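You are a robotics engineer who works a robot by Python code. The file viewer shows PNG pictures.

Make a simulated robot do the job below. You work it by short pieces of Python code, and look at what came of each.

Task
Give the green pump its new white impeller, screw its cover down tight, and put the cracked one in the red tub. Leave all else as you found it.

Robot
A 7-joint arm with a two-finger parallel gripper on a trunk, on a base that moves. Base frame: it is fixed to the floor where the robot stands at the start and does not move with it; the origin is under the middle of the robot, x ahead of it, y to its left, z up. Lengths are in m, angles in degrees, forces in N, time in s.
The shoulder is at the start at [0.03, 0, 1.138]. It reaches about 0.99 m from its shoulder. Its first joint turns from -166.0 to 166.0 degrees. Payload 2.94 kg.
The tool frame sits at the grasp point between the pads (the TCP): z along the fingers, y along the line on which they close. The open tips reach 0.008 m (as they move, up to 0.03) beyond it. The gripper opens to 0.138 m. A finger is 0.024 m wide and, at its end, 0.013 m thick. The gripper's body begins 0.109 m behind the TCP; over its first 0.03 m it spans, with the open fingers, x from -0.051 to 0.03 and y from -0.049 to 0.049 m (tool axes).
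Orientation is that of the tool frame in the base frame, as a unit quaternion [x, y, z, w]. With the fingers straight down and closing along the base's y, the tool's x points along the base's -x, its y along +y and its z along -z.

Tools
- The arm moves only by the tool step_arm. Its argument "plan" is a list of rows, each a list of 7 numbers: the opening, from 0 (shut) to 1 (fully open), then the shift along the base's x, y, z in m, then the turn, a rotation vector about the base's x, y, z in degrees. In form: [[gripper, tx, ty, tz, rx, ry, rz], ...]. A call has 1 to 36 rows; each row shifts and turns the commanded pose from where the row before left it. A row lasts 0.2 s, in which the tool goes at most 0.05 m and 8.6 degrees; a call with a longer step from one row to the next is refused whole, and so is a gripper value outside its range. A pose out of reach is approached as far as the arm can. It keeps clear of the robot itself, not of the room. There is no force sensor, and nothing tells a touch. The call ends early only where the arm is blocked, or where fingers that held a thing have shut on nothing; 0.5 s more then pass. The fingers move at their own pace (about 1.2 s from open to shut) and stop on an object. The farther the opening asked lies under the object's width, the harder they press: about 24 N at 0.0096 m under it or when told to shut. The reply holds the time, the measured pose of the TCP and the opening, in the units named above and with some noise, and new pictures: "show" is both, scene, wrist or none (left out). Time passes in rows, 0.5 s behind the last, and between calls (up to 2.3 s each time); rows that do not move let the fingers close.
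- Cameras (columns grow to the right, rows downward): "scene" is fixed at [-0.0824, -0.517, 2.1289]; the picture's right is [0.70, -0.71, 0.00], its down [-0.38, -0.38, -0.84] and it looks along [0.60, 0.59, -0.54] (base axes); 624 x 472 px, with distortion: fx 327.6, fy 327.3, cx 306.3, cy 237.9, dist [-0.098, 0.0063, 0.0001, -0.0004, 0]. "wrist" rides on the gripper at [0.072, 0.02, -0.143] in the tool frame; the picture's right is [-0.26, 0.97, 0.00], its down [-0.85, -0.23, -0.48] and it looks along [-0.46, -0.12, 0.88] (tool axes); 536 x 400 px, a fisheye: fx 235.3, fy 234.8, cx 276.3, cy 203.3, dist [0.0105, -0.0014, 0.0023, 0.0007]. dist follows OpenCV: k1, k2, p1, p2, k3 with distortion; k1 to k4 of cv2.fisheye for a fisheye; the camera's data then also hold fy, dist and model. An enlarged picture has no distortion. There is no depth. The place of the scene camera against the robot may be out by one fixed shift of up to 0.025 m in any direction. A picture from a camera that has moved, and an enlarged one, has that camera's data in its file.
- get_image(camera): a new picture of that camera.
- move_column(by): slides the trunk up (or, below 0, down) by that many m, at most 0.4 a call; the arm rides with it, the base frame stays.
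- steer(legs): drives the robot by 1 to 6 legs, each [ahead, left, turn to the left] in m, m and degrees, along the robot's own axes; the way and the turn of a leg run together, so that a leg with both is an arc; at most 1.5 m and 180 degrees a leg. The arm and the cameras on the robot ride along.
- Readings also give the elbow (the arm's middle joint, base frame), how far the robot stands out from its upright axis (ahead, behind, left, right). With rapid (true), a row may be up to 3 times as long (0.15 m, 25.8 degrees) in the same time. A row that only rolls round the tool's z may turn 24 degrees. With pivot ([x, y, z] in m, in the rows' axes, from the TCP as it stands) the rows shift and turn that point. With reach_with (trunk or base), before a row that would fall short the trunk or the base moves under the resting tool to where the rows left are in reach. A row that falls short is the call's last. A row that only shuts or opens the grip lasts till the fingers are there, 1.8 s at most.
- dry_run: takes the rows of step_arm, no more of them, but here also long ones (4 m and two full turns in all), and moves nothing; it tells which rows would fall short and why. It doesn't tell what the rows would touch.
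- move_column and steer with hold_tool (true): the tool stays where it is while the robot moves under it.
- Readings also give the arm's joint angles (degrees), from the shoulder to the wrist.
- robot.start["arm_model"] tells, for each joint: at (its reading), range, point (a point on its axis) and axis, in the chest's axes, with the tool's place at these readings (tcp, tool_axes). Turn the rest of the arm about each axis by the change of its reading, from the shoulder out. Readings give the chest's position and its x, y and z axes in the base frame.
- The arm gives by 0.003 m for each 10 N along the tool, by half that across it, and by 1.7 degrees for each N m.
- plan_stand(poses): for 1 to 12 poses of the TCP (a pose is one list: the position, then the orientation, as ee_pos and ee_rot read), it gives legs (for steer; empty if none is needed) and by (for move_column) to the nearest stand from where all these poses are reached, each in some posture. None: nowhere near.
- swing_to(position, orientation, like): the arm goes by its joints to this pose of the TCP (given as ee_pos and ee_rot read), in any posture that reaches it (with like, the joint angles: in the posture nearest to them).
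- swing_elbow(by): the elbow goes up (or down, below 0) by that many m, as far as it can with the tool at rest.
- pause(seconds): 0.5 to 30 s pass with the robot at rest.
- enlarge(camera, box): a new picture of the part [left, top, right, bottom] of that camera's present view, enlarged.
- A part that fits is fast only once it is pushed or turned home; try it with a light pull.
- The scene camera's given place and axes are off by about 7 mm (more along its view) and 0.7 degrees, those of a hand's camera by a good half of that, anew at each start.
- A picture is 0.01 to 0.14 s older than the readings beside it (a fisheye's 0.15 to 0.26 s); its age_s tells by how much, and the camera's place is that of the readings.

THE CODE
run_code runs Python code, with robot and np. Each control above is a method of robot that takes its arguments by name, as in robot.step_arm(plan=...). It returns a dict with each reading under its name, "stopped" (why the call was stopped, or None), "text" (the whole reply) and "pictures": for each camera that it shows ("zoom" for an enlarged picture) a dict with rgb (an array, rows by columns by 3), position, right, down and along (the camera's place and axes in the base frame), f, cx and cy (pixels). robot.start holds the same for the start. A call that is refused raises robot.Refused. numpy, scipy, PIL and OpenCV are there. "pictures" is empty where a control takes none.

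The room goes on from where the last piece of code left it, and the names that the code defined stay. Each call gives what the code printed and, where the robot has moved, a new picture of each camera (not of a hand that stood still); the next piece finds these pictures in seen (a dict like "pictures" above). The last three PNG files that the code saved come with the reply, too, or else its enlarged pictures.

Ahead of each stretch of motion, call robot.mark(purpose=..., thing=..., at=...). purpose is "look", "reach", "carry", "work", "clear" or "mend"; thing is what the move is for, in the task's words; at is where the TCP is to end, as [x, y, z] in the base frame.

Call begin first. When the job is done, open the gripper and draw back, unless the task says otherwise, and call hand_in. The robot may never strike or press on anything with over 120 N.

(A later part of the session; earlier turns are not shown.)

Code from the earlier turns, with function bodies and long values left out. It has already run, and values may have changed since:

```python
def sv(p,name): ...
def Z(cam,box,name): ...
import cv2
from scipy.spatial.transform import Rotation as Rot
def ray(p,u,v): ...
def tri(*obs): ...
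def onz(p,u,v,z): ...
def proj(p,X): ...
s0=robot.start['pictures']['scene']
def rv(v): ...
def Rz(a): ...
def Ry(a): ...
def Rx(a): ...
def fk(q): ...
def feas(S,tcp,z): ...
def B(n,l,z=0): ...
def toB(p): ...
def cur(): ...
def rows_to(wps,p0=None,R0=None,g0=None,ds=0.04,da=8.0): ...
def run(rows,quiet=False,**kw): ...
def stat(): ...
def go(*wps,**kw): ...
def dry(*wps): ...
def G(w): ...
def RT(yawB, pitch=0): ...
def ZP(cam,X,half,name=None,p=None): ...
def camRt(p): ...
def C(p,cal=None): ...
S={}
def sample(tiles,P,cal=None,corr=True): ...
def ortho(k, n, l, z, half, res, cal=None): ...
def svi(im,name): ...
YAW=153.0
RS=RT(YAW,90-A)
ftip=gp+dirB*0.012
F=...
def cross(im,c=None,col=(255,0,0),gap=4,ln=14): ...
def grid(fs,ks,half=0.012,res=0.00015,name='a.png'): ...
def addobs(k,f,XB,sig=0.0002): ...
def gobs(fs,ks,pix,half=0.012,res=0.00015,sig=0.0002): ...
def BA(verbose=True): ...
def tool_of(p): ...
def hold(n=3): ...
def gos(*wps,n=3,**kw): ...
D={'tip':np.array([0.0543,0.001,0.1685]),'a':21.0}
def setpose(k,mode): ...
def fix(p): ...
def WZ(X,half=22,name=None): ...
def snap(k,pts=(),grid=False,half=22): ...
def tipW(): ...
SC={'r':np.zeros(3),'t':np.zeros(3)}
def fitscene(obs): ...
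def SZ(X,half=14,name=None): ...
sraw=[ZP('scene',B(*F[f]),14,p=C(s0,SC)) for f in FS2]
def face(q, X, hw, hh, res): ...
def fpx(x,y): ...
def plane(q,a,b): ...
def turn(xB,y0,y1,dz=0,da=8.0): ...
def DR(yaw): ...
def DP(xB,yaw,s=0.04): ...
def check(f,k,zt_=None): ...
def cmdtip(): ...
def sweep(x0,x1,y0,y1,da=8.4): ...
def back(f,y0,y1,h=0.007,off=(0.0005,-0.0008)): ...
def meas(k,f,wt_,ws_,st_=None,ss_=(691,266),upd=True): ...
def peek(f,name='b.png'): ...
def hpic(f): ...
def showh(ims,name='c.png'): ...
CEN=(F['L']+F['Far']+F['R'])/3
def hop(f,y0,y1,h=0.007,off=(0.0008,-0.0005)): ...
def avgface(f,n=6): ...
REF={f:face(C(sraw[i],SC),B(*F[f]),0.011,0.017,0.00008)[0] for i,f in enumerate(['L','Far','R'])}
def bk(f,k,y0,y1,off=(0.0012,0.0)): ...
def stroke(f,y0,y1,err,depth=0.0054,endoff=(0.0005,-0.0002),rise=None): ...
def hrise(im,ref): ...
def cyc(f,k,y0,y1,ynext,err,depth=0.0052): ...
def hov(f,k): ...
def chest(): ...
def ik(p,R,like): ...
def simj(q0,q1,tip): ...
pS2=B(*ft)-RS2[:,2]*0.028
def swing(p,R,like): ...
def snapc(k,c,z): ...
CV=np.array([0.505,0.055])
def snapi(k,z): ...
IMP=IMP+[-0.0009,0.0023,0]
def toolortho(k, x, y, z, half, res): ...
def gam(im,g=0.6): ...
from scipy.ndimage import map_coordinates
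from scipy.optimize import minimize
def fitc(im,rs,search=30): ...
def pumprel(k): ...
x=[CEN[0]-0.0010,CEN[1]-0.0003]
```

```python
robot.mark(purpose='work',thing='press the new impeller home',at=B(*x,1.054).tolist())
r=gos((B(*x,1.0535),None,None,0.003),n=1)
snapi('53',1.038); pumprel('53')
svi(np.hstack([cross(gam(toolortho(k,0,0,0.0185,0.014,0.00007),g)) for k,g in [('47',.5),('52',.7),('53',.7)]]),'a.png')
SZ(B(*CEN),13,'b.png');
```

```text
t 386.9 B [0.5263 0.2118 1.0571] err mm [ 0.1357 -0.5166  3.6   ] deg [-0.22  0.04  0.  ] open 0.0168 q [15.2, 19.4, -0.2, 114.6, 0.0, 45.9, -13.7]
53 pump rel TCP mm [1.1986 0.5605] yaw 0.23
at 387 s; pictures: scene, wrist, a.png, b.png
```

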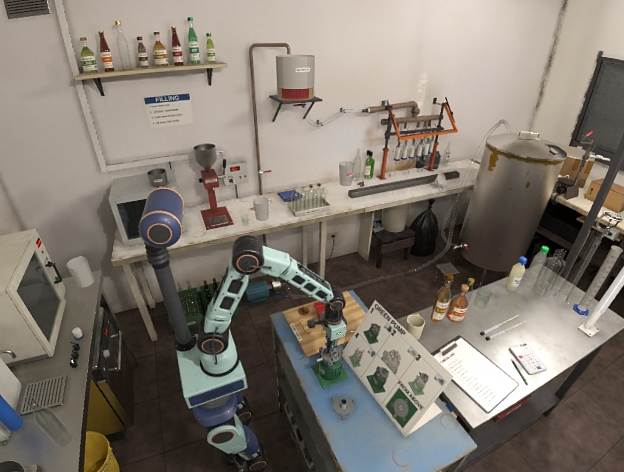

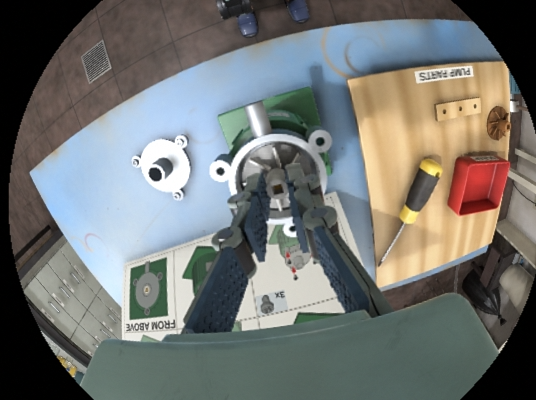

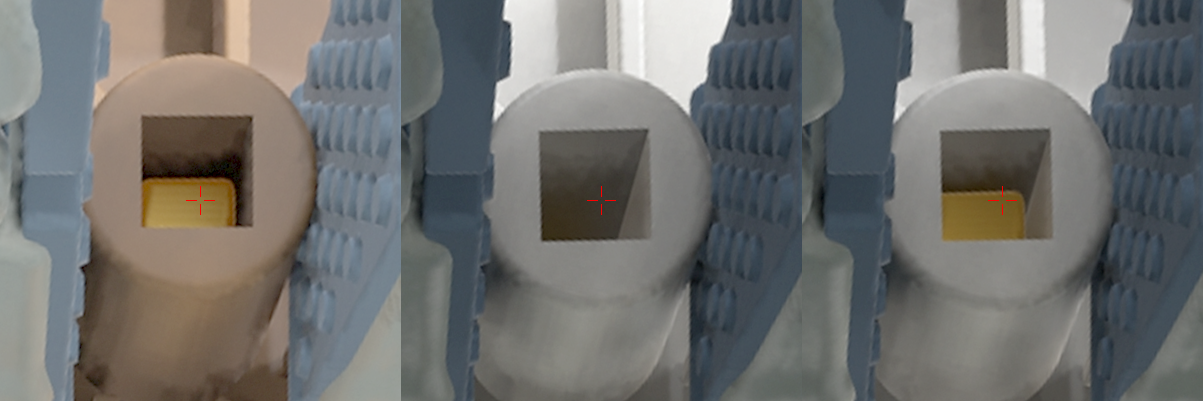

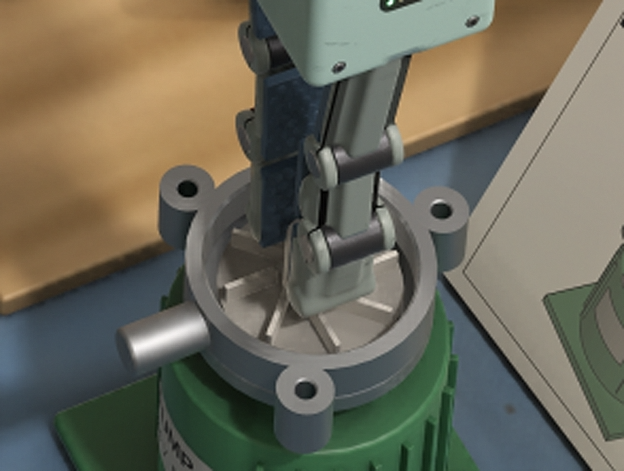

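```python
def scs(k,X=None,half=13): S[k+'s']={'tiles':[ZP('scene',B(*CEN) if X is None else X,half,p=C(s0,SC))]}
scs('53')
r=gos((B(*x,1.0505),None,None,0.0015),n=1); snapi('54',1.038); scs('54')
r=gos((B(*x,1.0588),None,None,0.003),n=1); snapi('55',1.038); scs('55')
svi(np.hstack([cross(gam(toolortho(k,0,0,0.0185,0.007,0.000035),.7)) for k in ['53','54','55']]),'a.png')
svi(np.hstack([cross(ortho(k,CEN[0]-0.018,CEN[1]-0.003,1.023,0.02,0.00014,cal=SC)) for k in ['46s','53s','54s','55s']]),'b.png')
```

```text
t 387.6 B [0.5263 0.2118 1.057 ] err mm [ 0.1357 -0.5166  6.5   ] deg [-0.16 -0.2   0.11] open 0.0168 q [15.2, 19.4, -0.2, 114.7, 0.0, 45.7, -13.6]
t 388.5 B [0.5262 0.2123 1.0572] err mm [ 0.2357 -0.1166 -1.6   ] deg [-0.11  0.02  0.  ] open 0.0168 q [15.1, 19.1, -0.2, 114.6, -0.1, 46.2, -13.6]
at 389 s; pictures: scene, wrist, a.png, b.png
```

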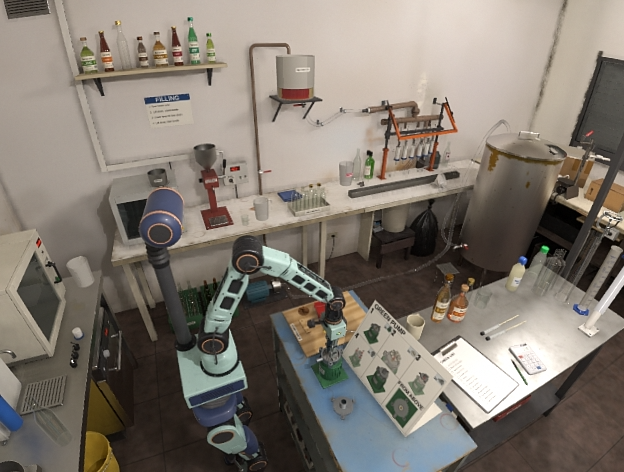

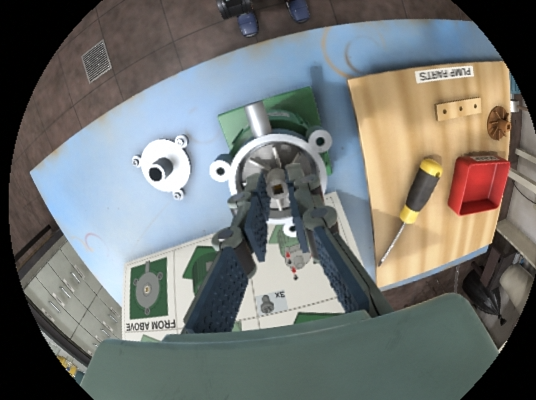

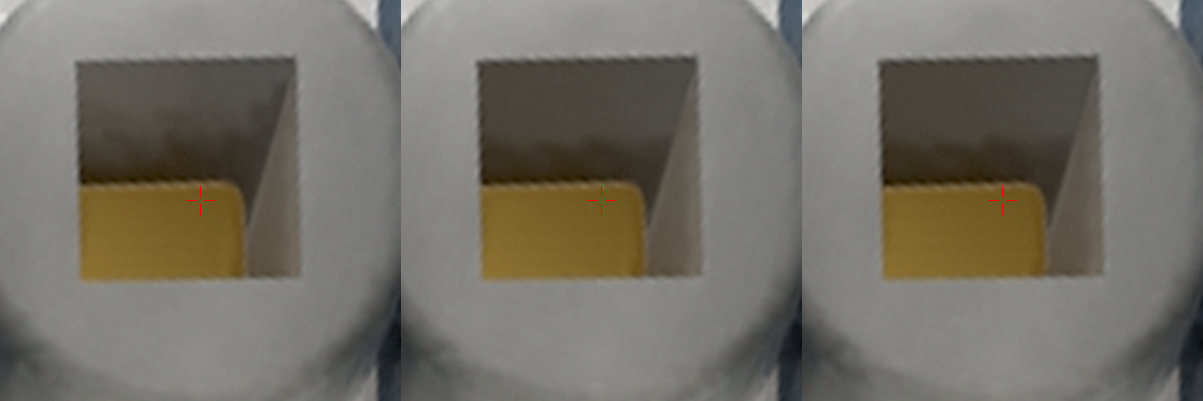

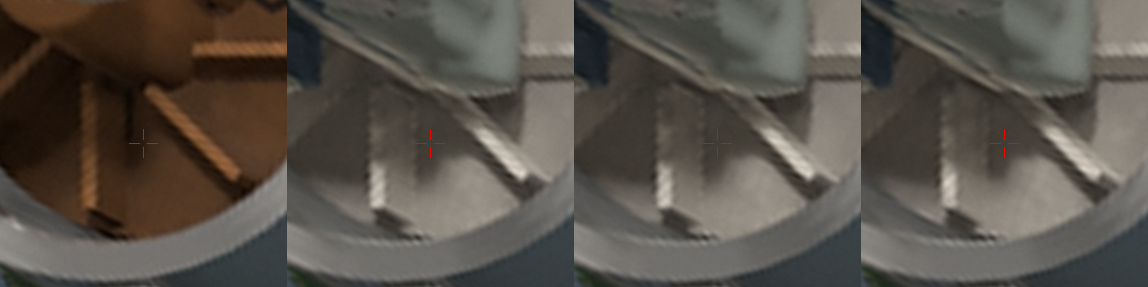

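```python
go((B(*x,1.056),None,None),quiet=True)
robot.mark(purpose='reach',thing='pump cover',at=B(*CV,0.9455).tolist())
r=gos((None,None,G(0.030)),(B(*x,1.098),None,G(0.034),0.025),(B(0.507,0.075,1.095),RT(0),G(0.046)),(B(*CV,1.05),None,None),(B(*CV,0.985),None,None,0.035))
snapc('56',CV,0.91); scs('56')
svi(np.hstack([cross(ortho('56',*CV,0.905,0.062,0.0002)),cross(ortho('56s',CEN[0],CEN[1],1.026,0.062,0.0002,cal=SC))]),'a.png')
```

```text
t 392.1 B [0.5068 0.0543 0.9851] err mm [ 1.4171 -1.3011  0.1   ] deg [0.36 0.05 0.1 ] open 0.0459 q [33.0, 32.8, -2.2, 107.0, 2.0, 40.4, -36.0]
at 392 s; pictures: scene, wrist, a.png
```

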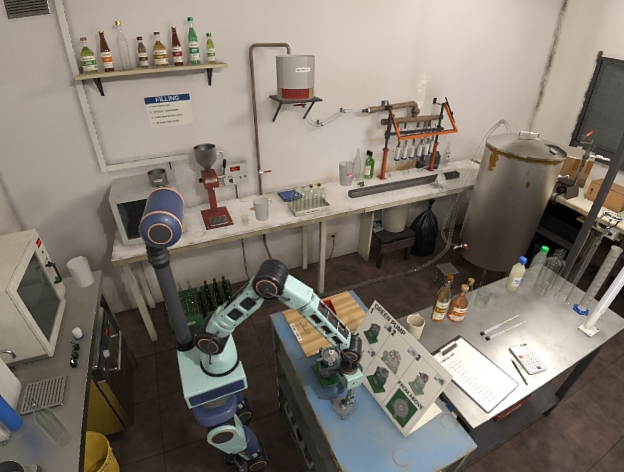

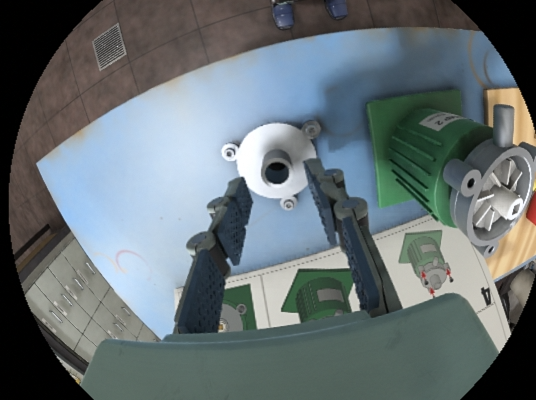

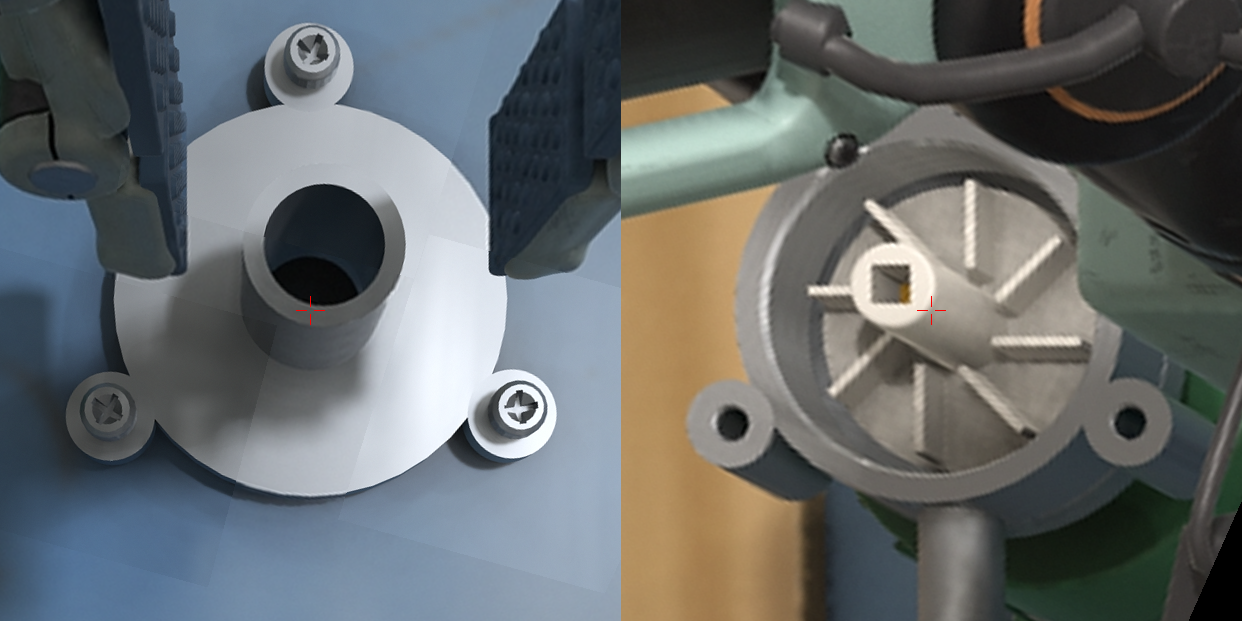

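```python
r=go((B(CV[0]-0.0005,CV[1],0.9455),None,None,0.02),(None,None,G(0.014)))
robot.mark(purpose='carry',thing='pump cover back onto the pump',at=B(CEN[0],CEN[1],1.071).tolist())
r=gos((B(*CV,0.965),None,None,0.007),(B(*CV,1.06),None,None,0.03),(B(0.512,0.10,1.105),None,None,0.03),(B(CEN[0],CEN[1],1.108),None,None,0.03),(B(CEN[0],CEN[1],1.083),None,None,0.009))
snapc('57',CEN,1.043); S['57']['tiles'].append(WZ(B(0.475,CEN[1],1.022),30)); scs('57')
def ears(k):
    o=[]
    for f in ['L','Far','R']:
        d=F[f]-CEN; x,s=fitc(toolortho(k,-d[0],d[1],0.0402,0.013,0.0001),[(87.5,-1)]); o.append([d[0]*1e3-x[1]*.1,d[1]*1e3-x[0]*.1,s])
    o=np.array(o); print(k,'ears',o.round(2).tolist(),'centre',o[:,:2].mean(0),'yaw',np.degrees((o[2,0]-o[0,0])/79.6).round(2)); return o
for k in ['42','43','44','57']: ears(k)
svi(np.hstack([cross(toolortho(k,0.01,0,0.0402,0.07,0.00025)) for k in ['43','57']]),'a.png')
svi(np.hstack([cross(toolortho(k,0.055,0,toB(S[k]['p'])[2]-1.022,0.018,0.0001)) for k in ['42','43','51','57']]),'b.png')
svi(S['57s']['tiles'][0]['rgb'],'c.png')
```

```text
t 393.6 B [0.5059 0.0549 0.9455] err mm [ 1.283  -0.5828  0.    ] deg [0.38 0.16 0.1 ] open 0.0279 q [33.2, 37.4, -2.0, 107.4, 2.2, 35.5, -36.3]
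t 397.7 B [0.5283 0.2124 1.0842] err mm [ 1.195  -0.6328  1.2   ] deg [0.25 0.07 0.1 ] open 0.0279 q [17.1, 16.8, 2.0, 112.9, -0.6, 50.4, -14.5]
42 ears [[-22.48, 40.46, 0.68], [47.16, 0.36, 0.52], [-22.38, -39.76, 0.54]] centre [0.7666 0.3523] yaw 0.07
43 ears [[-22.48, 40.46, 0.68], [47.14, 0.35, 0.72], [-22.34, -39.82, 0.75]] centre [0.7761 0.3303] yaw 0.1
44 ears [[-22.46, 40.42, 0.68], [47.17, 0.35, 0.6], [-22.33, -39.82, 0.74]] centre [0.7946 0.3156] yaw 0.09
57 ears [[-21.82, 40.45, 0.6], [48.45, 0.34, 0.67], [-21.36, -40.43, 0.63]] centre [1.759  0.1214] yaw 0.33
at 398 s; pictures: scene, wrist, a.png, b.png, c.png
```

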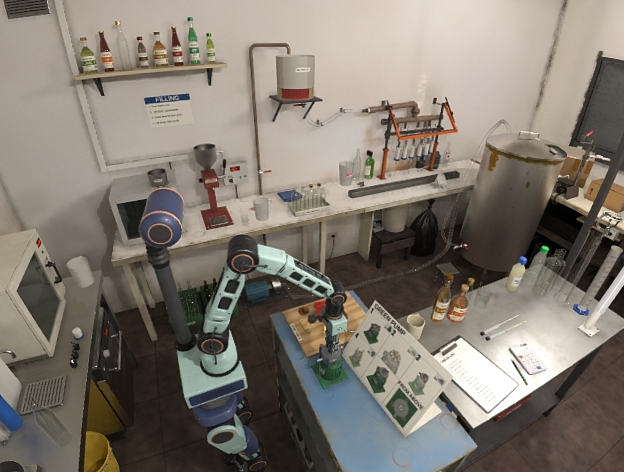

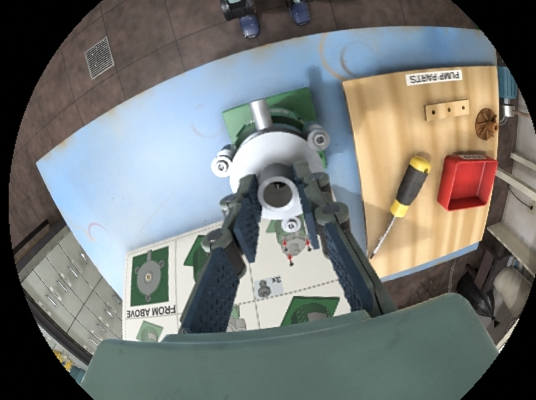

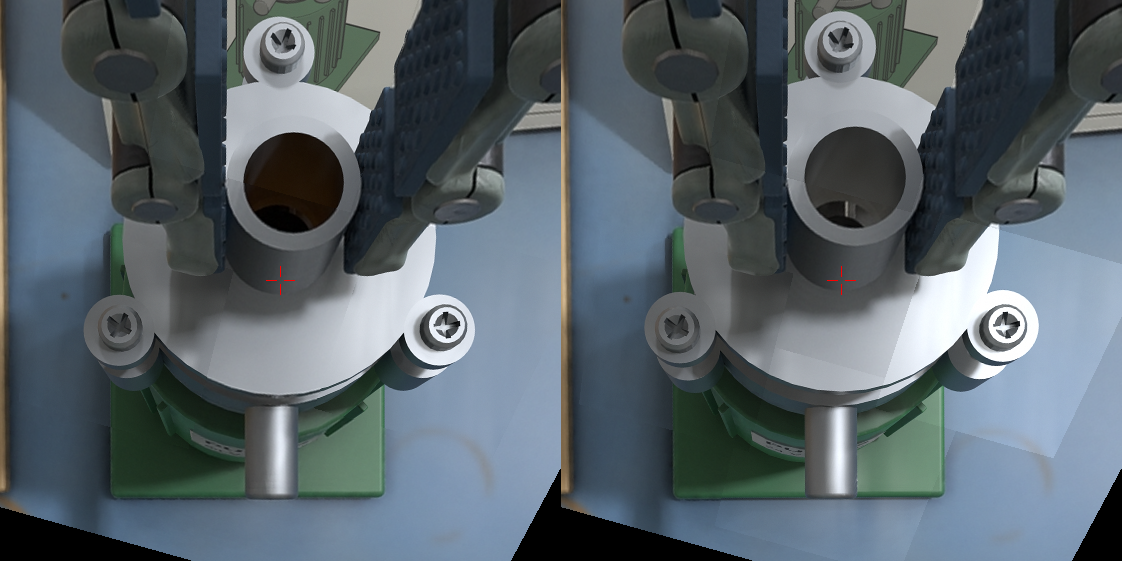

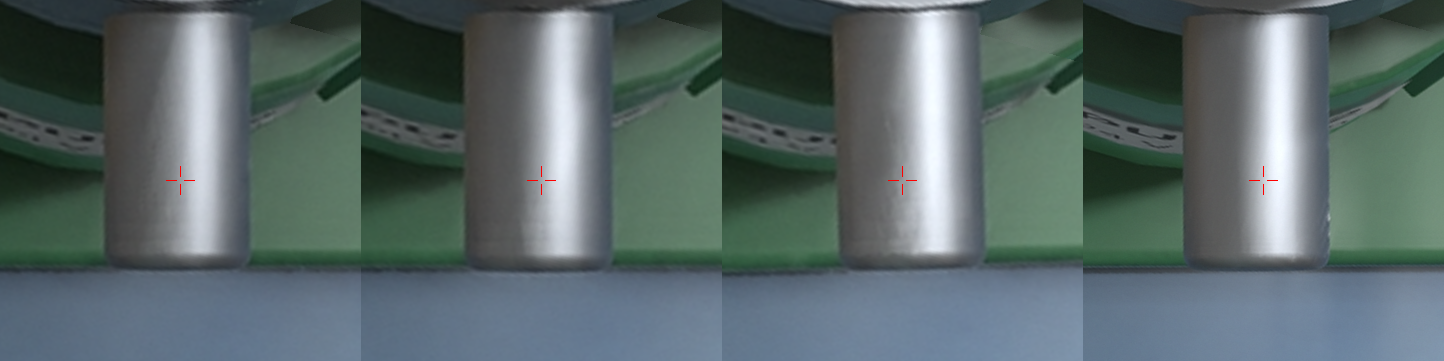

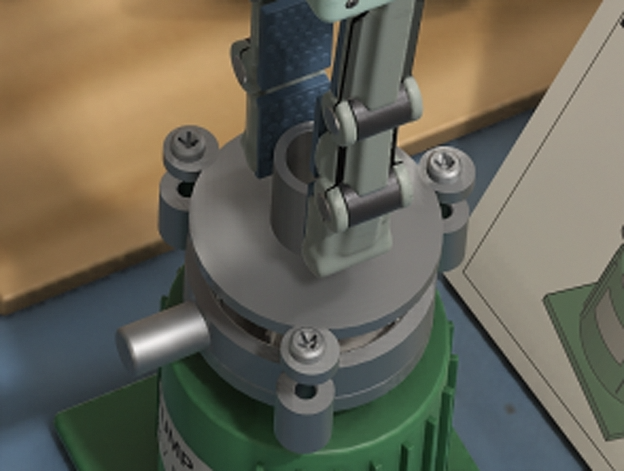

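```python
x=[CEN[0]-0.0004,CEN[1]+0.00045]
r=gos((B(*x,1.078),RT(-0.2),None,0.003),(B(*x,1.0672),None,None,0.0018),n=1)
snapc('58',CEN,1.033); S['58']['tiles'].append(WZ(B(0.475,CEN[1],1.022),30)); scs('58',half=15); ears('58')
svi(np.hstack([cross(toolortho('42',0.01,0,0.0402,0.07,0.00025)),cross(toolortho('58',0.01-0.0004,0,0.0388,0.07,0.00025))]),'a.png')
NOW={f:avgface(f,2) for f in REF}
for f in REF: print(f,hrise(NOW[f],REF[f]))
svi(cv2.resize(np.hstack([REF['L'],NOW['L'],REF['Far'],NOW['Far'],REF['R'],NOW['R']]),None,fx=.7,fy=.7),'b.png')
svi(np.hstack([S['42']['sc']['rgb'],S['58s']['tiles'][0]['rgb']]),'c.png')
```

```text
t 399.6 B [0.5276 0.2126 1.0709] err mm [ 0.8042 -0.7974  3.7   ] deg [ 0.34 -0.06  0.3 ] open 0.0279 q [17.1, 18.2, 2.0, 113.7, -0.6, 48.2, -14.4]
58 ears [[-21.84, 40.47, 0.62], [48.32, 0.35, 0.49], [-21.41, -40.37, 0.41]] centre [1.6916 0.1493] yaw 0.31
L [(3.68, 0.71), (0.56, 0.99)]
Far [(4.08, 0.96), (0.48, 0.93)]
R [(4.0, 0.96), (0.48, 0.96)]
at 400 s; pictures: scene, wrist, a.png, b.png, c.png
```

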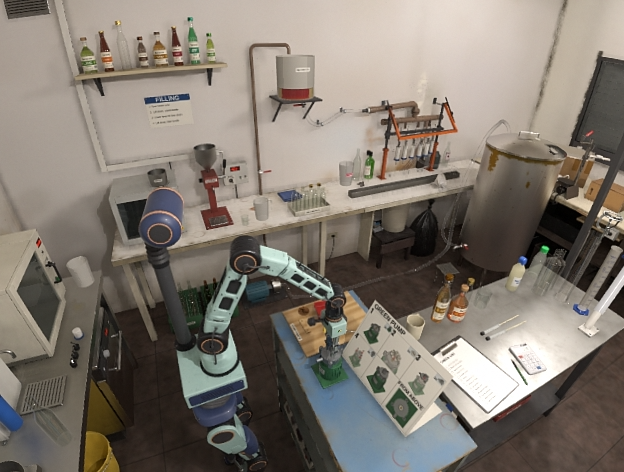

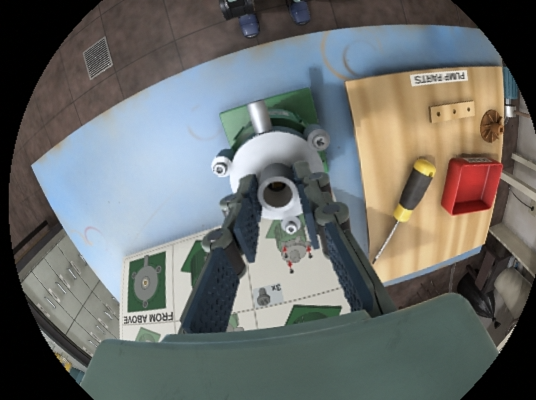

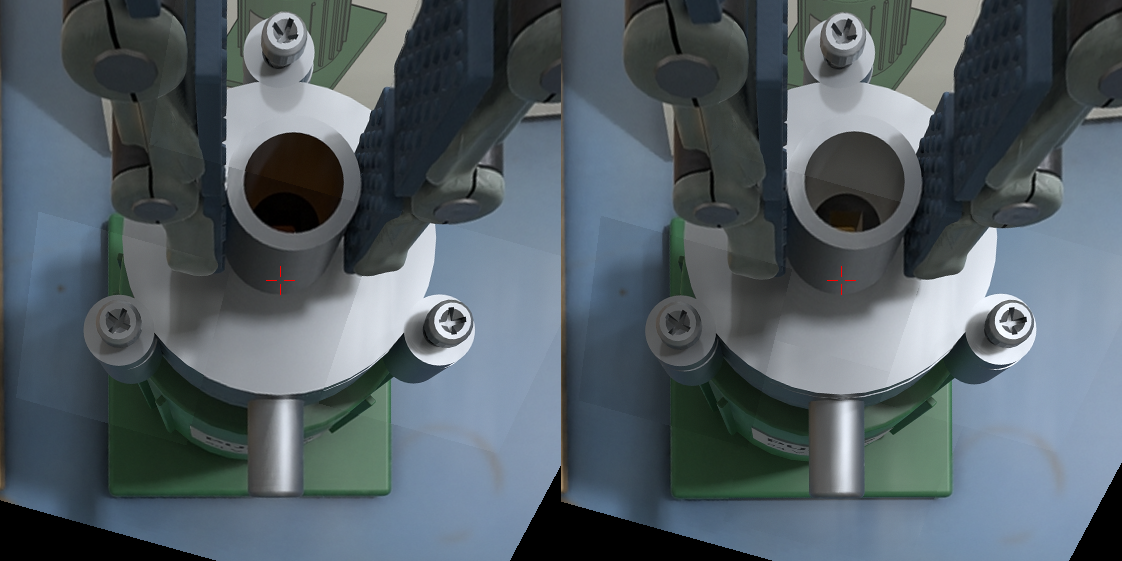

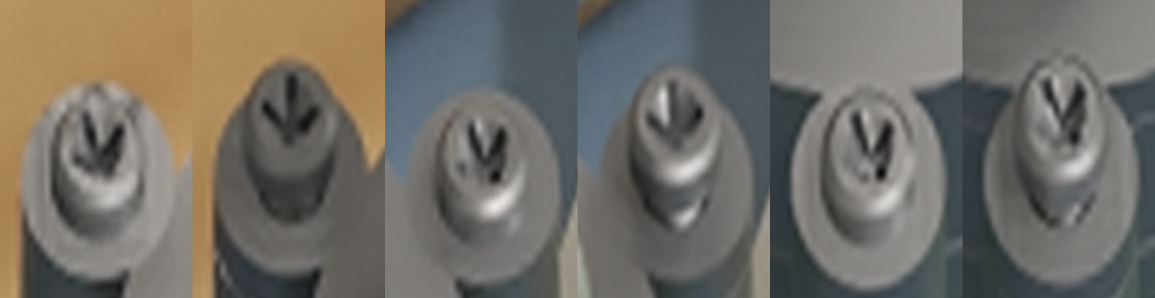

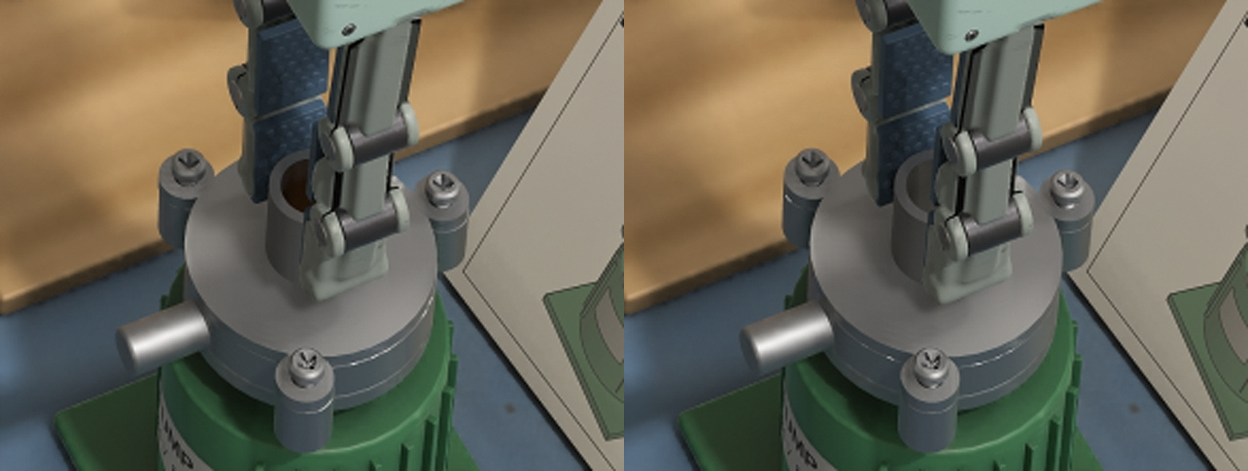

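```python
def scears(k):
    o=[]
    for f in ['L','Far','R']:
        im=ortho(k,F[f][0],F[f][1],1.0308,0.013,0.0001,cal=SC); x,s=fitc(im[...,[2,2,2]] if f=='L' else im[...,[0,0,0]],[(87.5,-1)],search=15); o.append([-x[1]*.1,-x[0]*.1])
    return np.array(o)
S['58e']={'tiles':[ZP('scene',B(*F[f]),14,p=C(s0,SC)) for f in ['L','Far','R']]}; S['sc3']={'tiles':sraw[:3]}; S['42s']={'tiles':[S['42']['sc']]}
e0=scears('sc3');print(e0.round(2).tolist())
for k in ['42s','58e','58s']: print(k,(scears(k)-e0).round(2).tolist())
for f in ['L','Far','R']: F['e'+f]=F[f]*[1,1,0]+[0,0,1.0308]
svi(np.vstack([np.hstack([gam(toolortho(k,-(F[f]-CEN)[0]-dx,(F[f]-CEN)[1],z,0.014,0.00009),.7) for f in ['L','Far','R']]) for k,z,dx in [('42',0.0402,0),('58',0.0388,0.0004)]]),'a.png')
```

```text
[[0.55, 0.73], [0.59, 0.38], [0.72, 0.72]]
42s [[0.32, -0.04], [-0.05, 0.53], [-0.1, 0.65]]
58e [[-0.26, 0.81], [0.27, 0.22], [0.27, 0.36]]
58s [[0.7, -0.28], [0.26, 0.22], [0.24, 0.3]]
at 400 s; pictures: a.png
```

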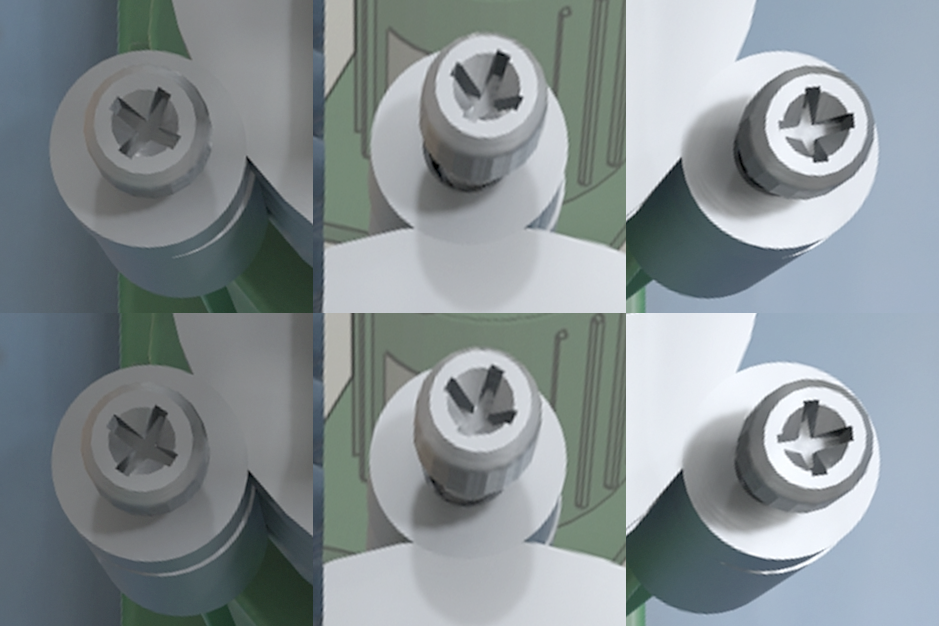

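```python
robot.mark(purpose='reach',thing='screwdriver handle, end-on',at=pS2.tolist())
ft=np.array([ftip[0]+0.013,ftip[1]-0.009,0.940]); pS3=B(*ft)-RS[:,2]*0.028
W=[(None,None,G(0.042)),(B(*x,1.125),None,G(0.048),0.03),(B(0.56,0.38,1.13),RT(90,15),None),(pS3+B(-0.012,0.006,0.07),RT(YAW,55),None),(pS3,RS,None,0.025)]
dry(*W)
r=gos(*W)
snap('59',pts=[B(0.607,0.413,0.942),B(0.77,0.327,0.917)],half=25);S['59']['tiles'].append(WZ(B(0.66,0.385,0.925),85))
p,R=cur();p6=np.array(S['6']['r']['ee_pos'])
d=toB(p-p6);print(d)
svi(np.hstack([cross(ortho('6',0.675,0.38,0.921,0.11,0.0004)),cross(ortho('59',0.675+d[0],0.38+d[1],0.921,0.11,0.0004))]),'a.png')
S['59e']={'tiles':[ZP('scene',B(*F[f]),14,p=C(s0,SC)) for f in ['L','Far','R']]};print((scears('59e')-e0).round(2).tolist())
```

```text
every row is in reach
t 406.4 B [0.6176 0.4041 0.9523] err mm [-0.8042 -0.684   0.4667] deg [-0.01 -0.22  0.07] open 0.0476 q [-26.9, 51.8, 7.2, 127.6, -120.0, 69.5, -3.6]
[ 0.0121 -0.0091  0.0013]
[[0.41, -0.01], [0.3, 0.2], [0.29, 0.39]]
at 406 s; pictures: scene, wrist, a.png
```

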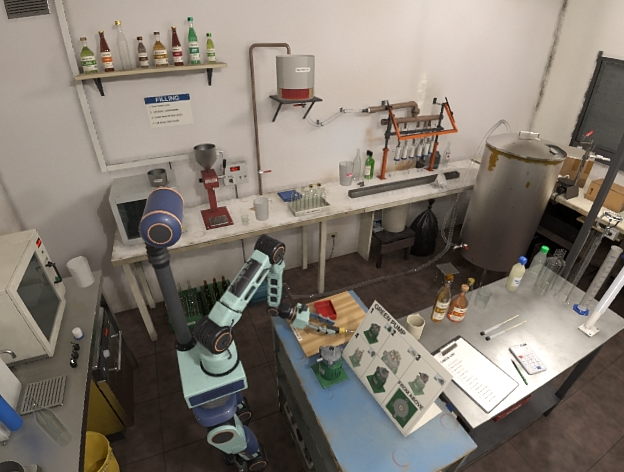

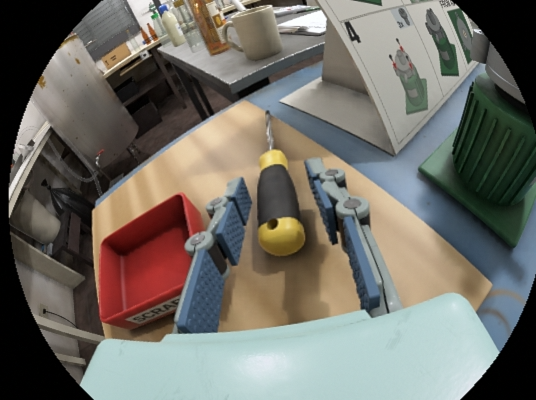

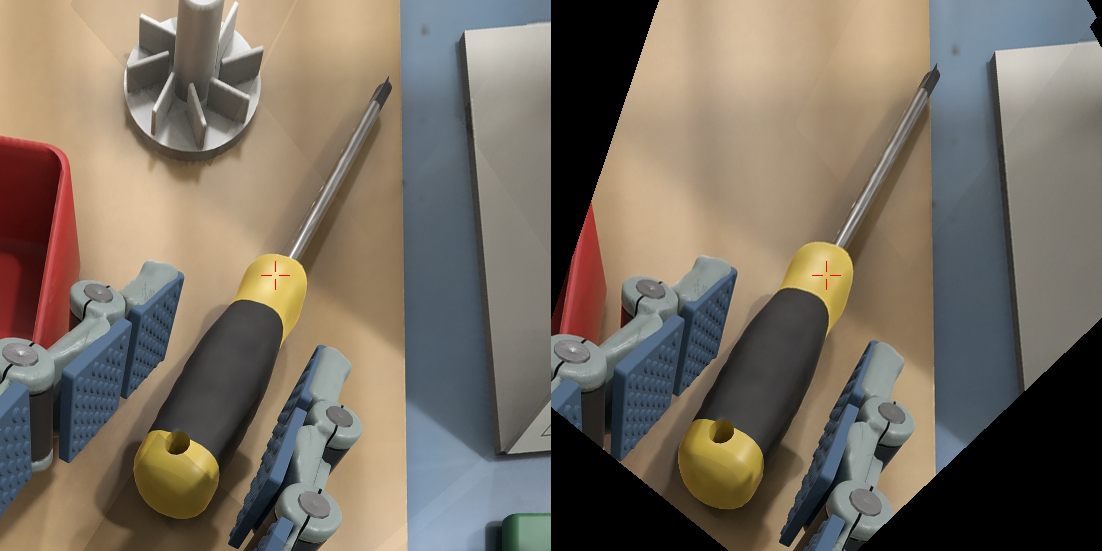

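```python
ft=ft+[0.004,0.0028,0]; ft[2]=0.927; RS3=RT(YAW-0.6,65); pS3=B(*ft)-RS3[:,2]*0.028
r=gos((pS3,RS3,None,0.008),(None,None,G(0.018)),n=0)
D.update(tip=np.array([0.054,0.0015,0.171]),a=21.0,b=0.5)
ZS={'L':0.004,'Far':0.004,'R':0.004}
W=[(pS3+[0,0,0.05],RS3,None,0.025),(B(0.55,0.37,1.235),RT(145,0),None),DP(F['Far']+[0.001,0.004,0.05],143),DP(F['Far']+[0.001,0,0.0115],143,0.02)]
dry(*W)
robot.mark(purpose='carry',thing='screwdriver to the far cover screw',at=W[-1][0].tolist())
r=gos(*W); hov('Far','60'); WZ(cur()[0],50,'c.png');
```

```text
t 407.9 B [0.6215 0.4079 0.9389] err mm [-0.7474  0.0845  0.0667] deg [-0.03 -0.24  0.19] open 0.0338 q [-27.3, 54.3, 7.1, 125.2, -119.3, 69.7, -3.6]
every row is in reach
t 412.2 B [0.5813 0.2064 1.2272] err mm [-1.2672  0.529   0.8619] deg [ 0.22 -0.    0.1 ] open 0.0338 q [24.8, 32.9, 10.9, 66.7, 2.5, 100.2, -157.4]
tip-screw mm [-0.634   0.6621  8.399 ] px tip [271.7471 308.0365] screw [267.5146 275.223 ]
at 412 s; pictures: scene, wrist, a.png, c.png
```

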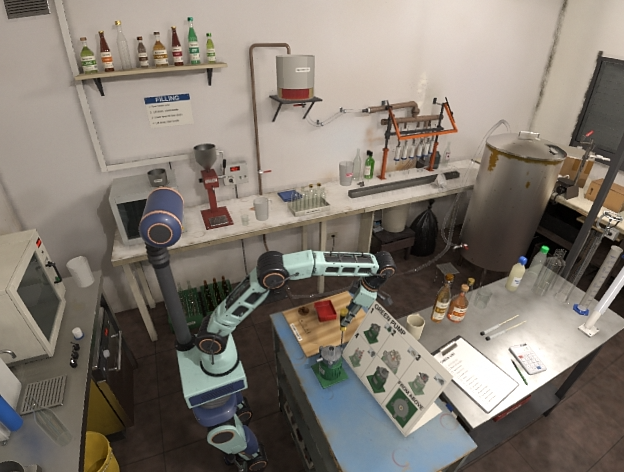

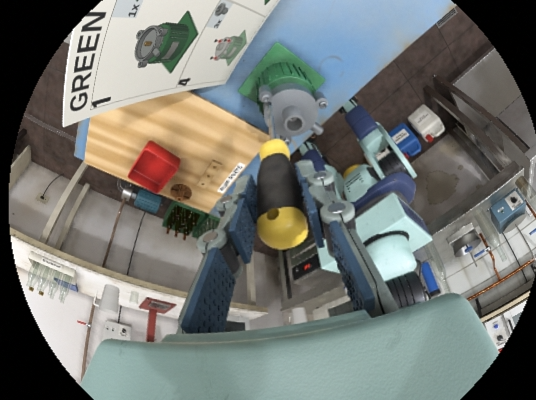

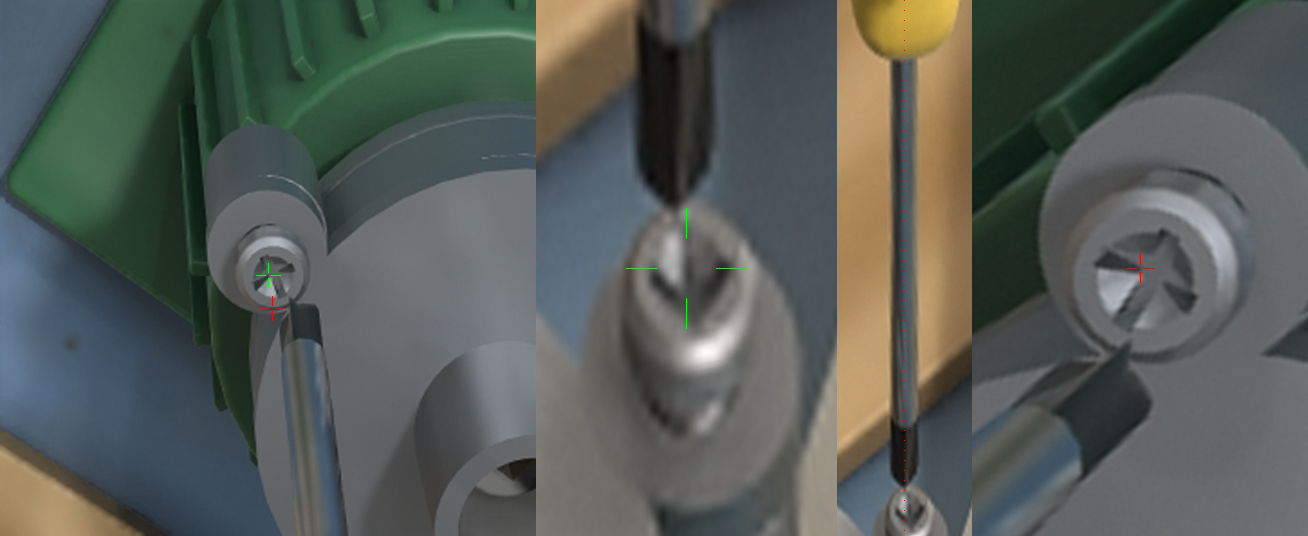

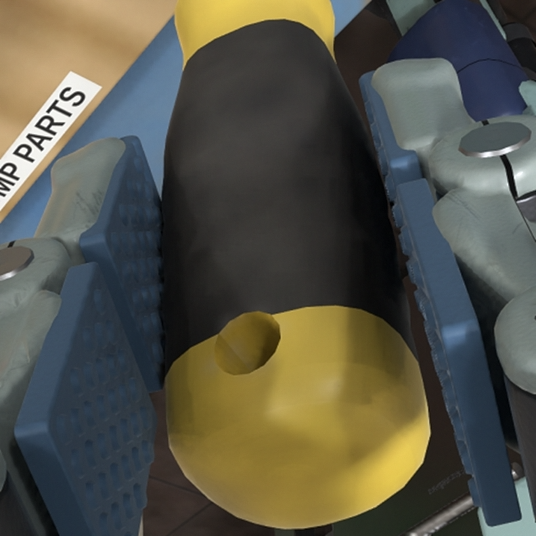

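```python
err=meas('60','Far',(298,304),(273,276),(676,202),(689,268)); D['b']=1.7; D['a']=21.2
D['ref']=D['tip']-[0.0008,0.0005,0]
robot.mark(purpose='work',thing='screw in the far cover screw',at=DP(F['Far'],-140)[0].tolist())
cyc('Far','61',144,-140,None,err,depth=0.005)
S['61e']={'tiles':[ZP('scene',B(*F[f]),14,p=C(s0,SC)) for f in ['L','Far','R']]};print((scears('61e')-e0).round(2).tolist())
```

```text
tip rel mm [-2.4326 -1.7681  8.8317] miss 0.05 tool tip [0.0535 0.0052 0.1707] was [0.054  0.0015 0.171 ] reading shift [0.7005 0.3788 0.    ]
a 20.887870057811444 true-cmd mm [-0.9281  1.035   0.8924]
t 420.5 B [0.5833 0.2192 1.2142] err mm [-0.6334 -1.0511  1.5922] deg [0.05 0.26 0.17] open 0.0338 q [3.0, 29.0, -3.1, 74.7, -12.5, 92.8, 135.1]
rise [(3.28, 0.99), (0.4, 0.95)] assumed 0.003211111111111111
[[0.4, 0.02], [0.34, 0.27], [0.29, 0.42]]
at 421 s; pictures: scene, wrist, b.png
```

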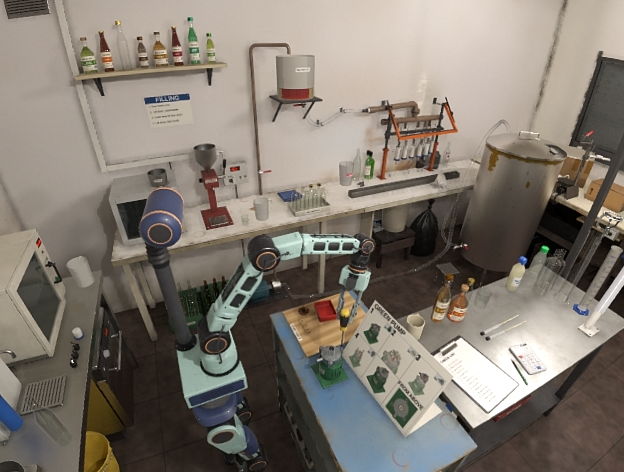

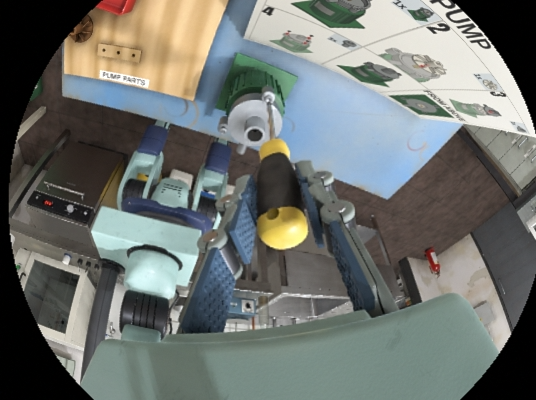

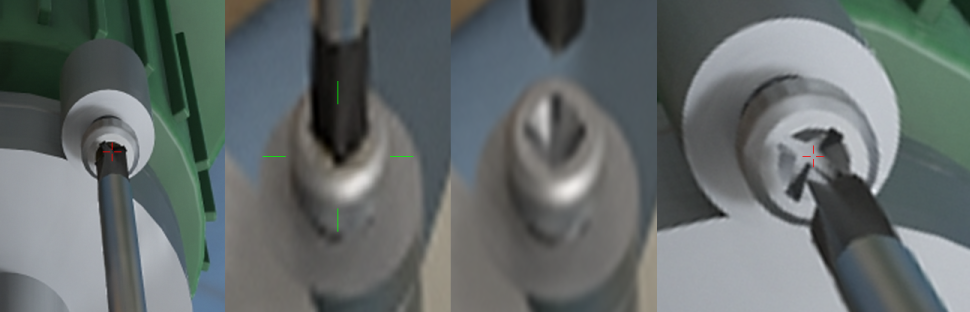

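```python
ZS['Far']=0.00328
r=hop('R',-140,85,off=(0.0008,-0.0005)); hov('R','62'); WZ(cur()[0],50,'c.png');
```

```text
t 428.1 B [0.5027 0.1609 1.2264] err mm [-0.7747  0.8769  0.8297] deg [ 0.06  0.06 -0.28] open 0.0338 q [-6.6, 18.3, -51.7, 96.3, 31.6, 86.4, -136.0]
tip-screw mm [-0.4269  0.1246  7.8345] px tip [279.6282 303.8259] screw [273.7765 279.1782]
at 428 s; pictures: scene, wrist, a.png, c.png
```

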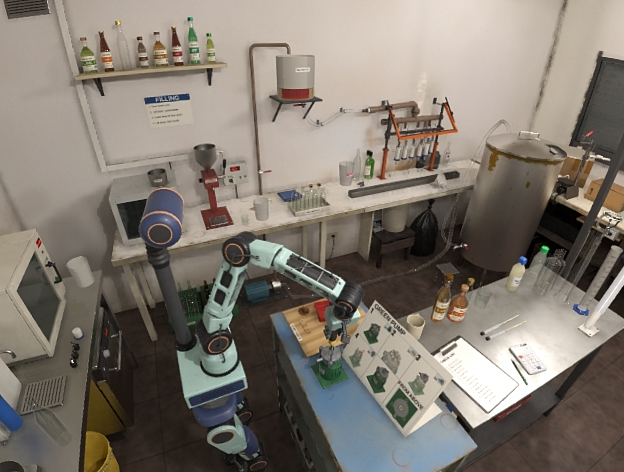

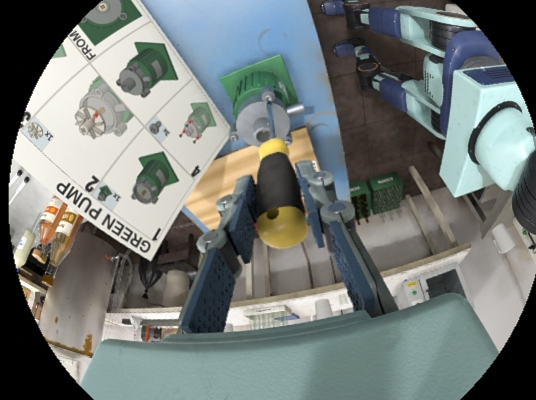

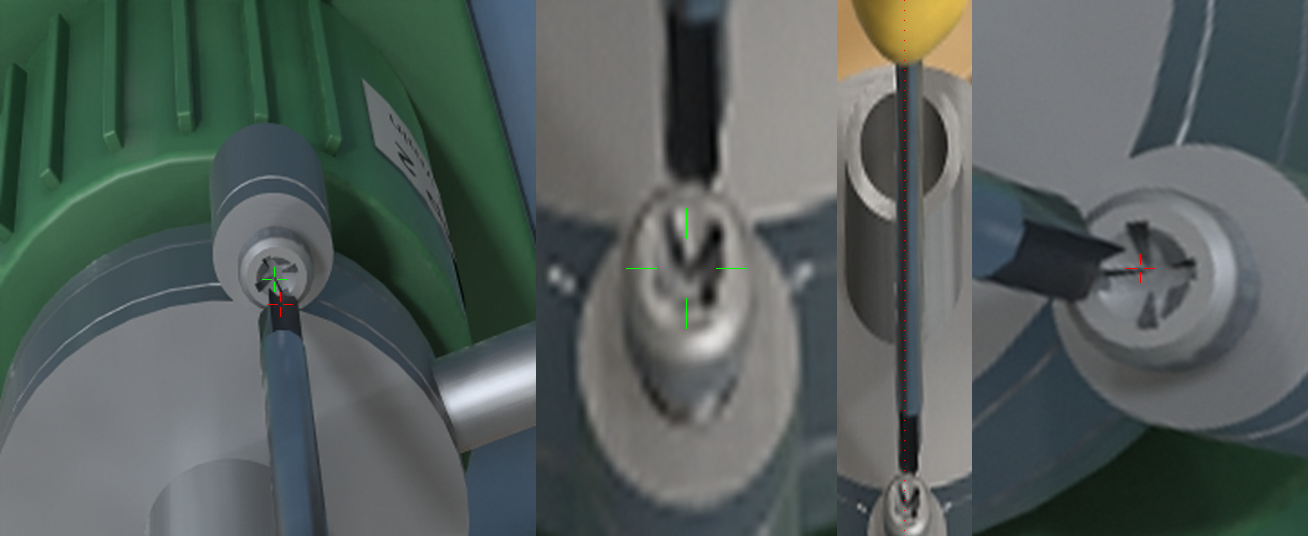

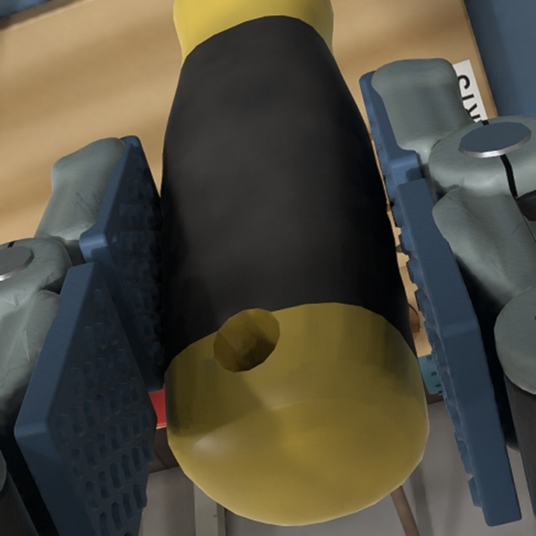

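```python
def cyc2(f,k,y0,y1,err,depth=0.005):
    r=stroke(f,y0,y1,err,depth=depth); pk=peek(f)
    c=cmdtip(); r=gos(DP([c[0],c[1],F[f][2]+ZS[f]+0.007],y1,0.0065),n=0,quiet=True)
    im=avgface(f,3); h=hrise(im,REF[f]); print('rise',h,'assumed',ZS[f])
    snap(k,pts=[B(*F[f])],half=16)
    o=cross(ortho(k,F[f][0],F[f][1],F[f][2]+ZS[f],0.0125,0.00006))[:416]
    svi(cv2.resize(np.hstack([pk,im[:416],o]),None,fx=0.75,fy=0.75,interpolation=cv2.INTER_AREA),'b.png')
    return abs(h[0][0]*1e-3-ZS[f])<0.0003
err=meas('62','R',(276,296),(277,276),(696,178),(687,265))
robot.mark(purpose='work',thing='screw in the right cover screw',at=DP(F['R'],-170)[0].tolist())
if cyc2('R','63',85,-165,err):
    r=hop('L',-165,136,off=(0.0008,-0.0005)); hov('L','64')
```

```text
tip rel mm [ 0.2674 -0.8776  7.8348] miss 0.09 tool tip [0.0547 0.005  0.1702] was [0.0535 0.0052 0.1707] reading shift [0.5937 0.2492 0.    ]
a 21.628721776329684 true-cmd mm [-0.6392  0.8733  0.8337]
t 435.6 B [0.5191 0.1755 1.2162] err mm [ 0.977  -0.4055  3.4092] deg [-0.21 -0.53  0.17] open 0.0338 q [-12.9, 27.2, -39.4, 83.7, 4.4, 92.2, 138.6]
rise [(3.28, 0.96), (0.56, 0.97)] assumed 0.0033055555555555555
t 445.5 B [0.5124 0.2441 1.2271] err mm [-0.2405  1.0335  1.9517] deg [ 0.04 -0.06  0.07] open 0.0338 q [-110.3, -55.9, -83.4, 88.7, -34.8, 102.5, -109.6]
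tip-screw mm [0.3049 0.559  8.9556] px tip [266.0388 305.9978] screw [266.7782 274.7825]
at 446 s; pictures: scene, wrist, b.png, a.png
```

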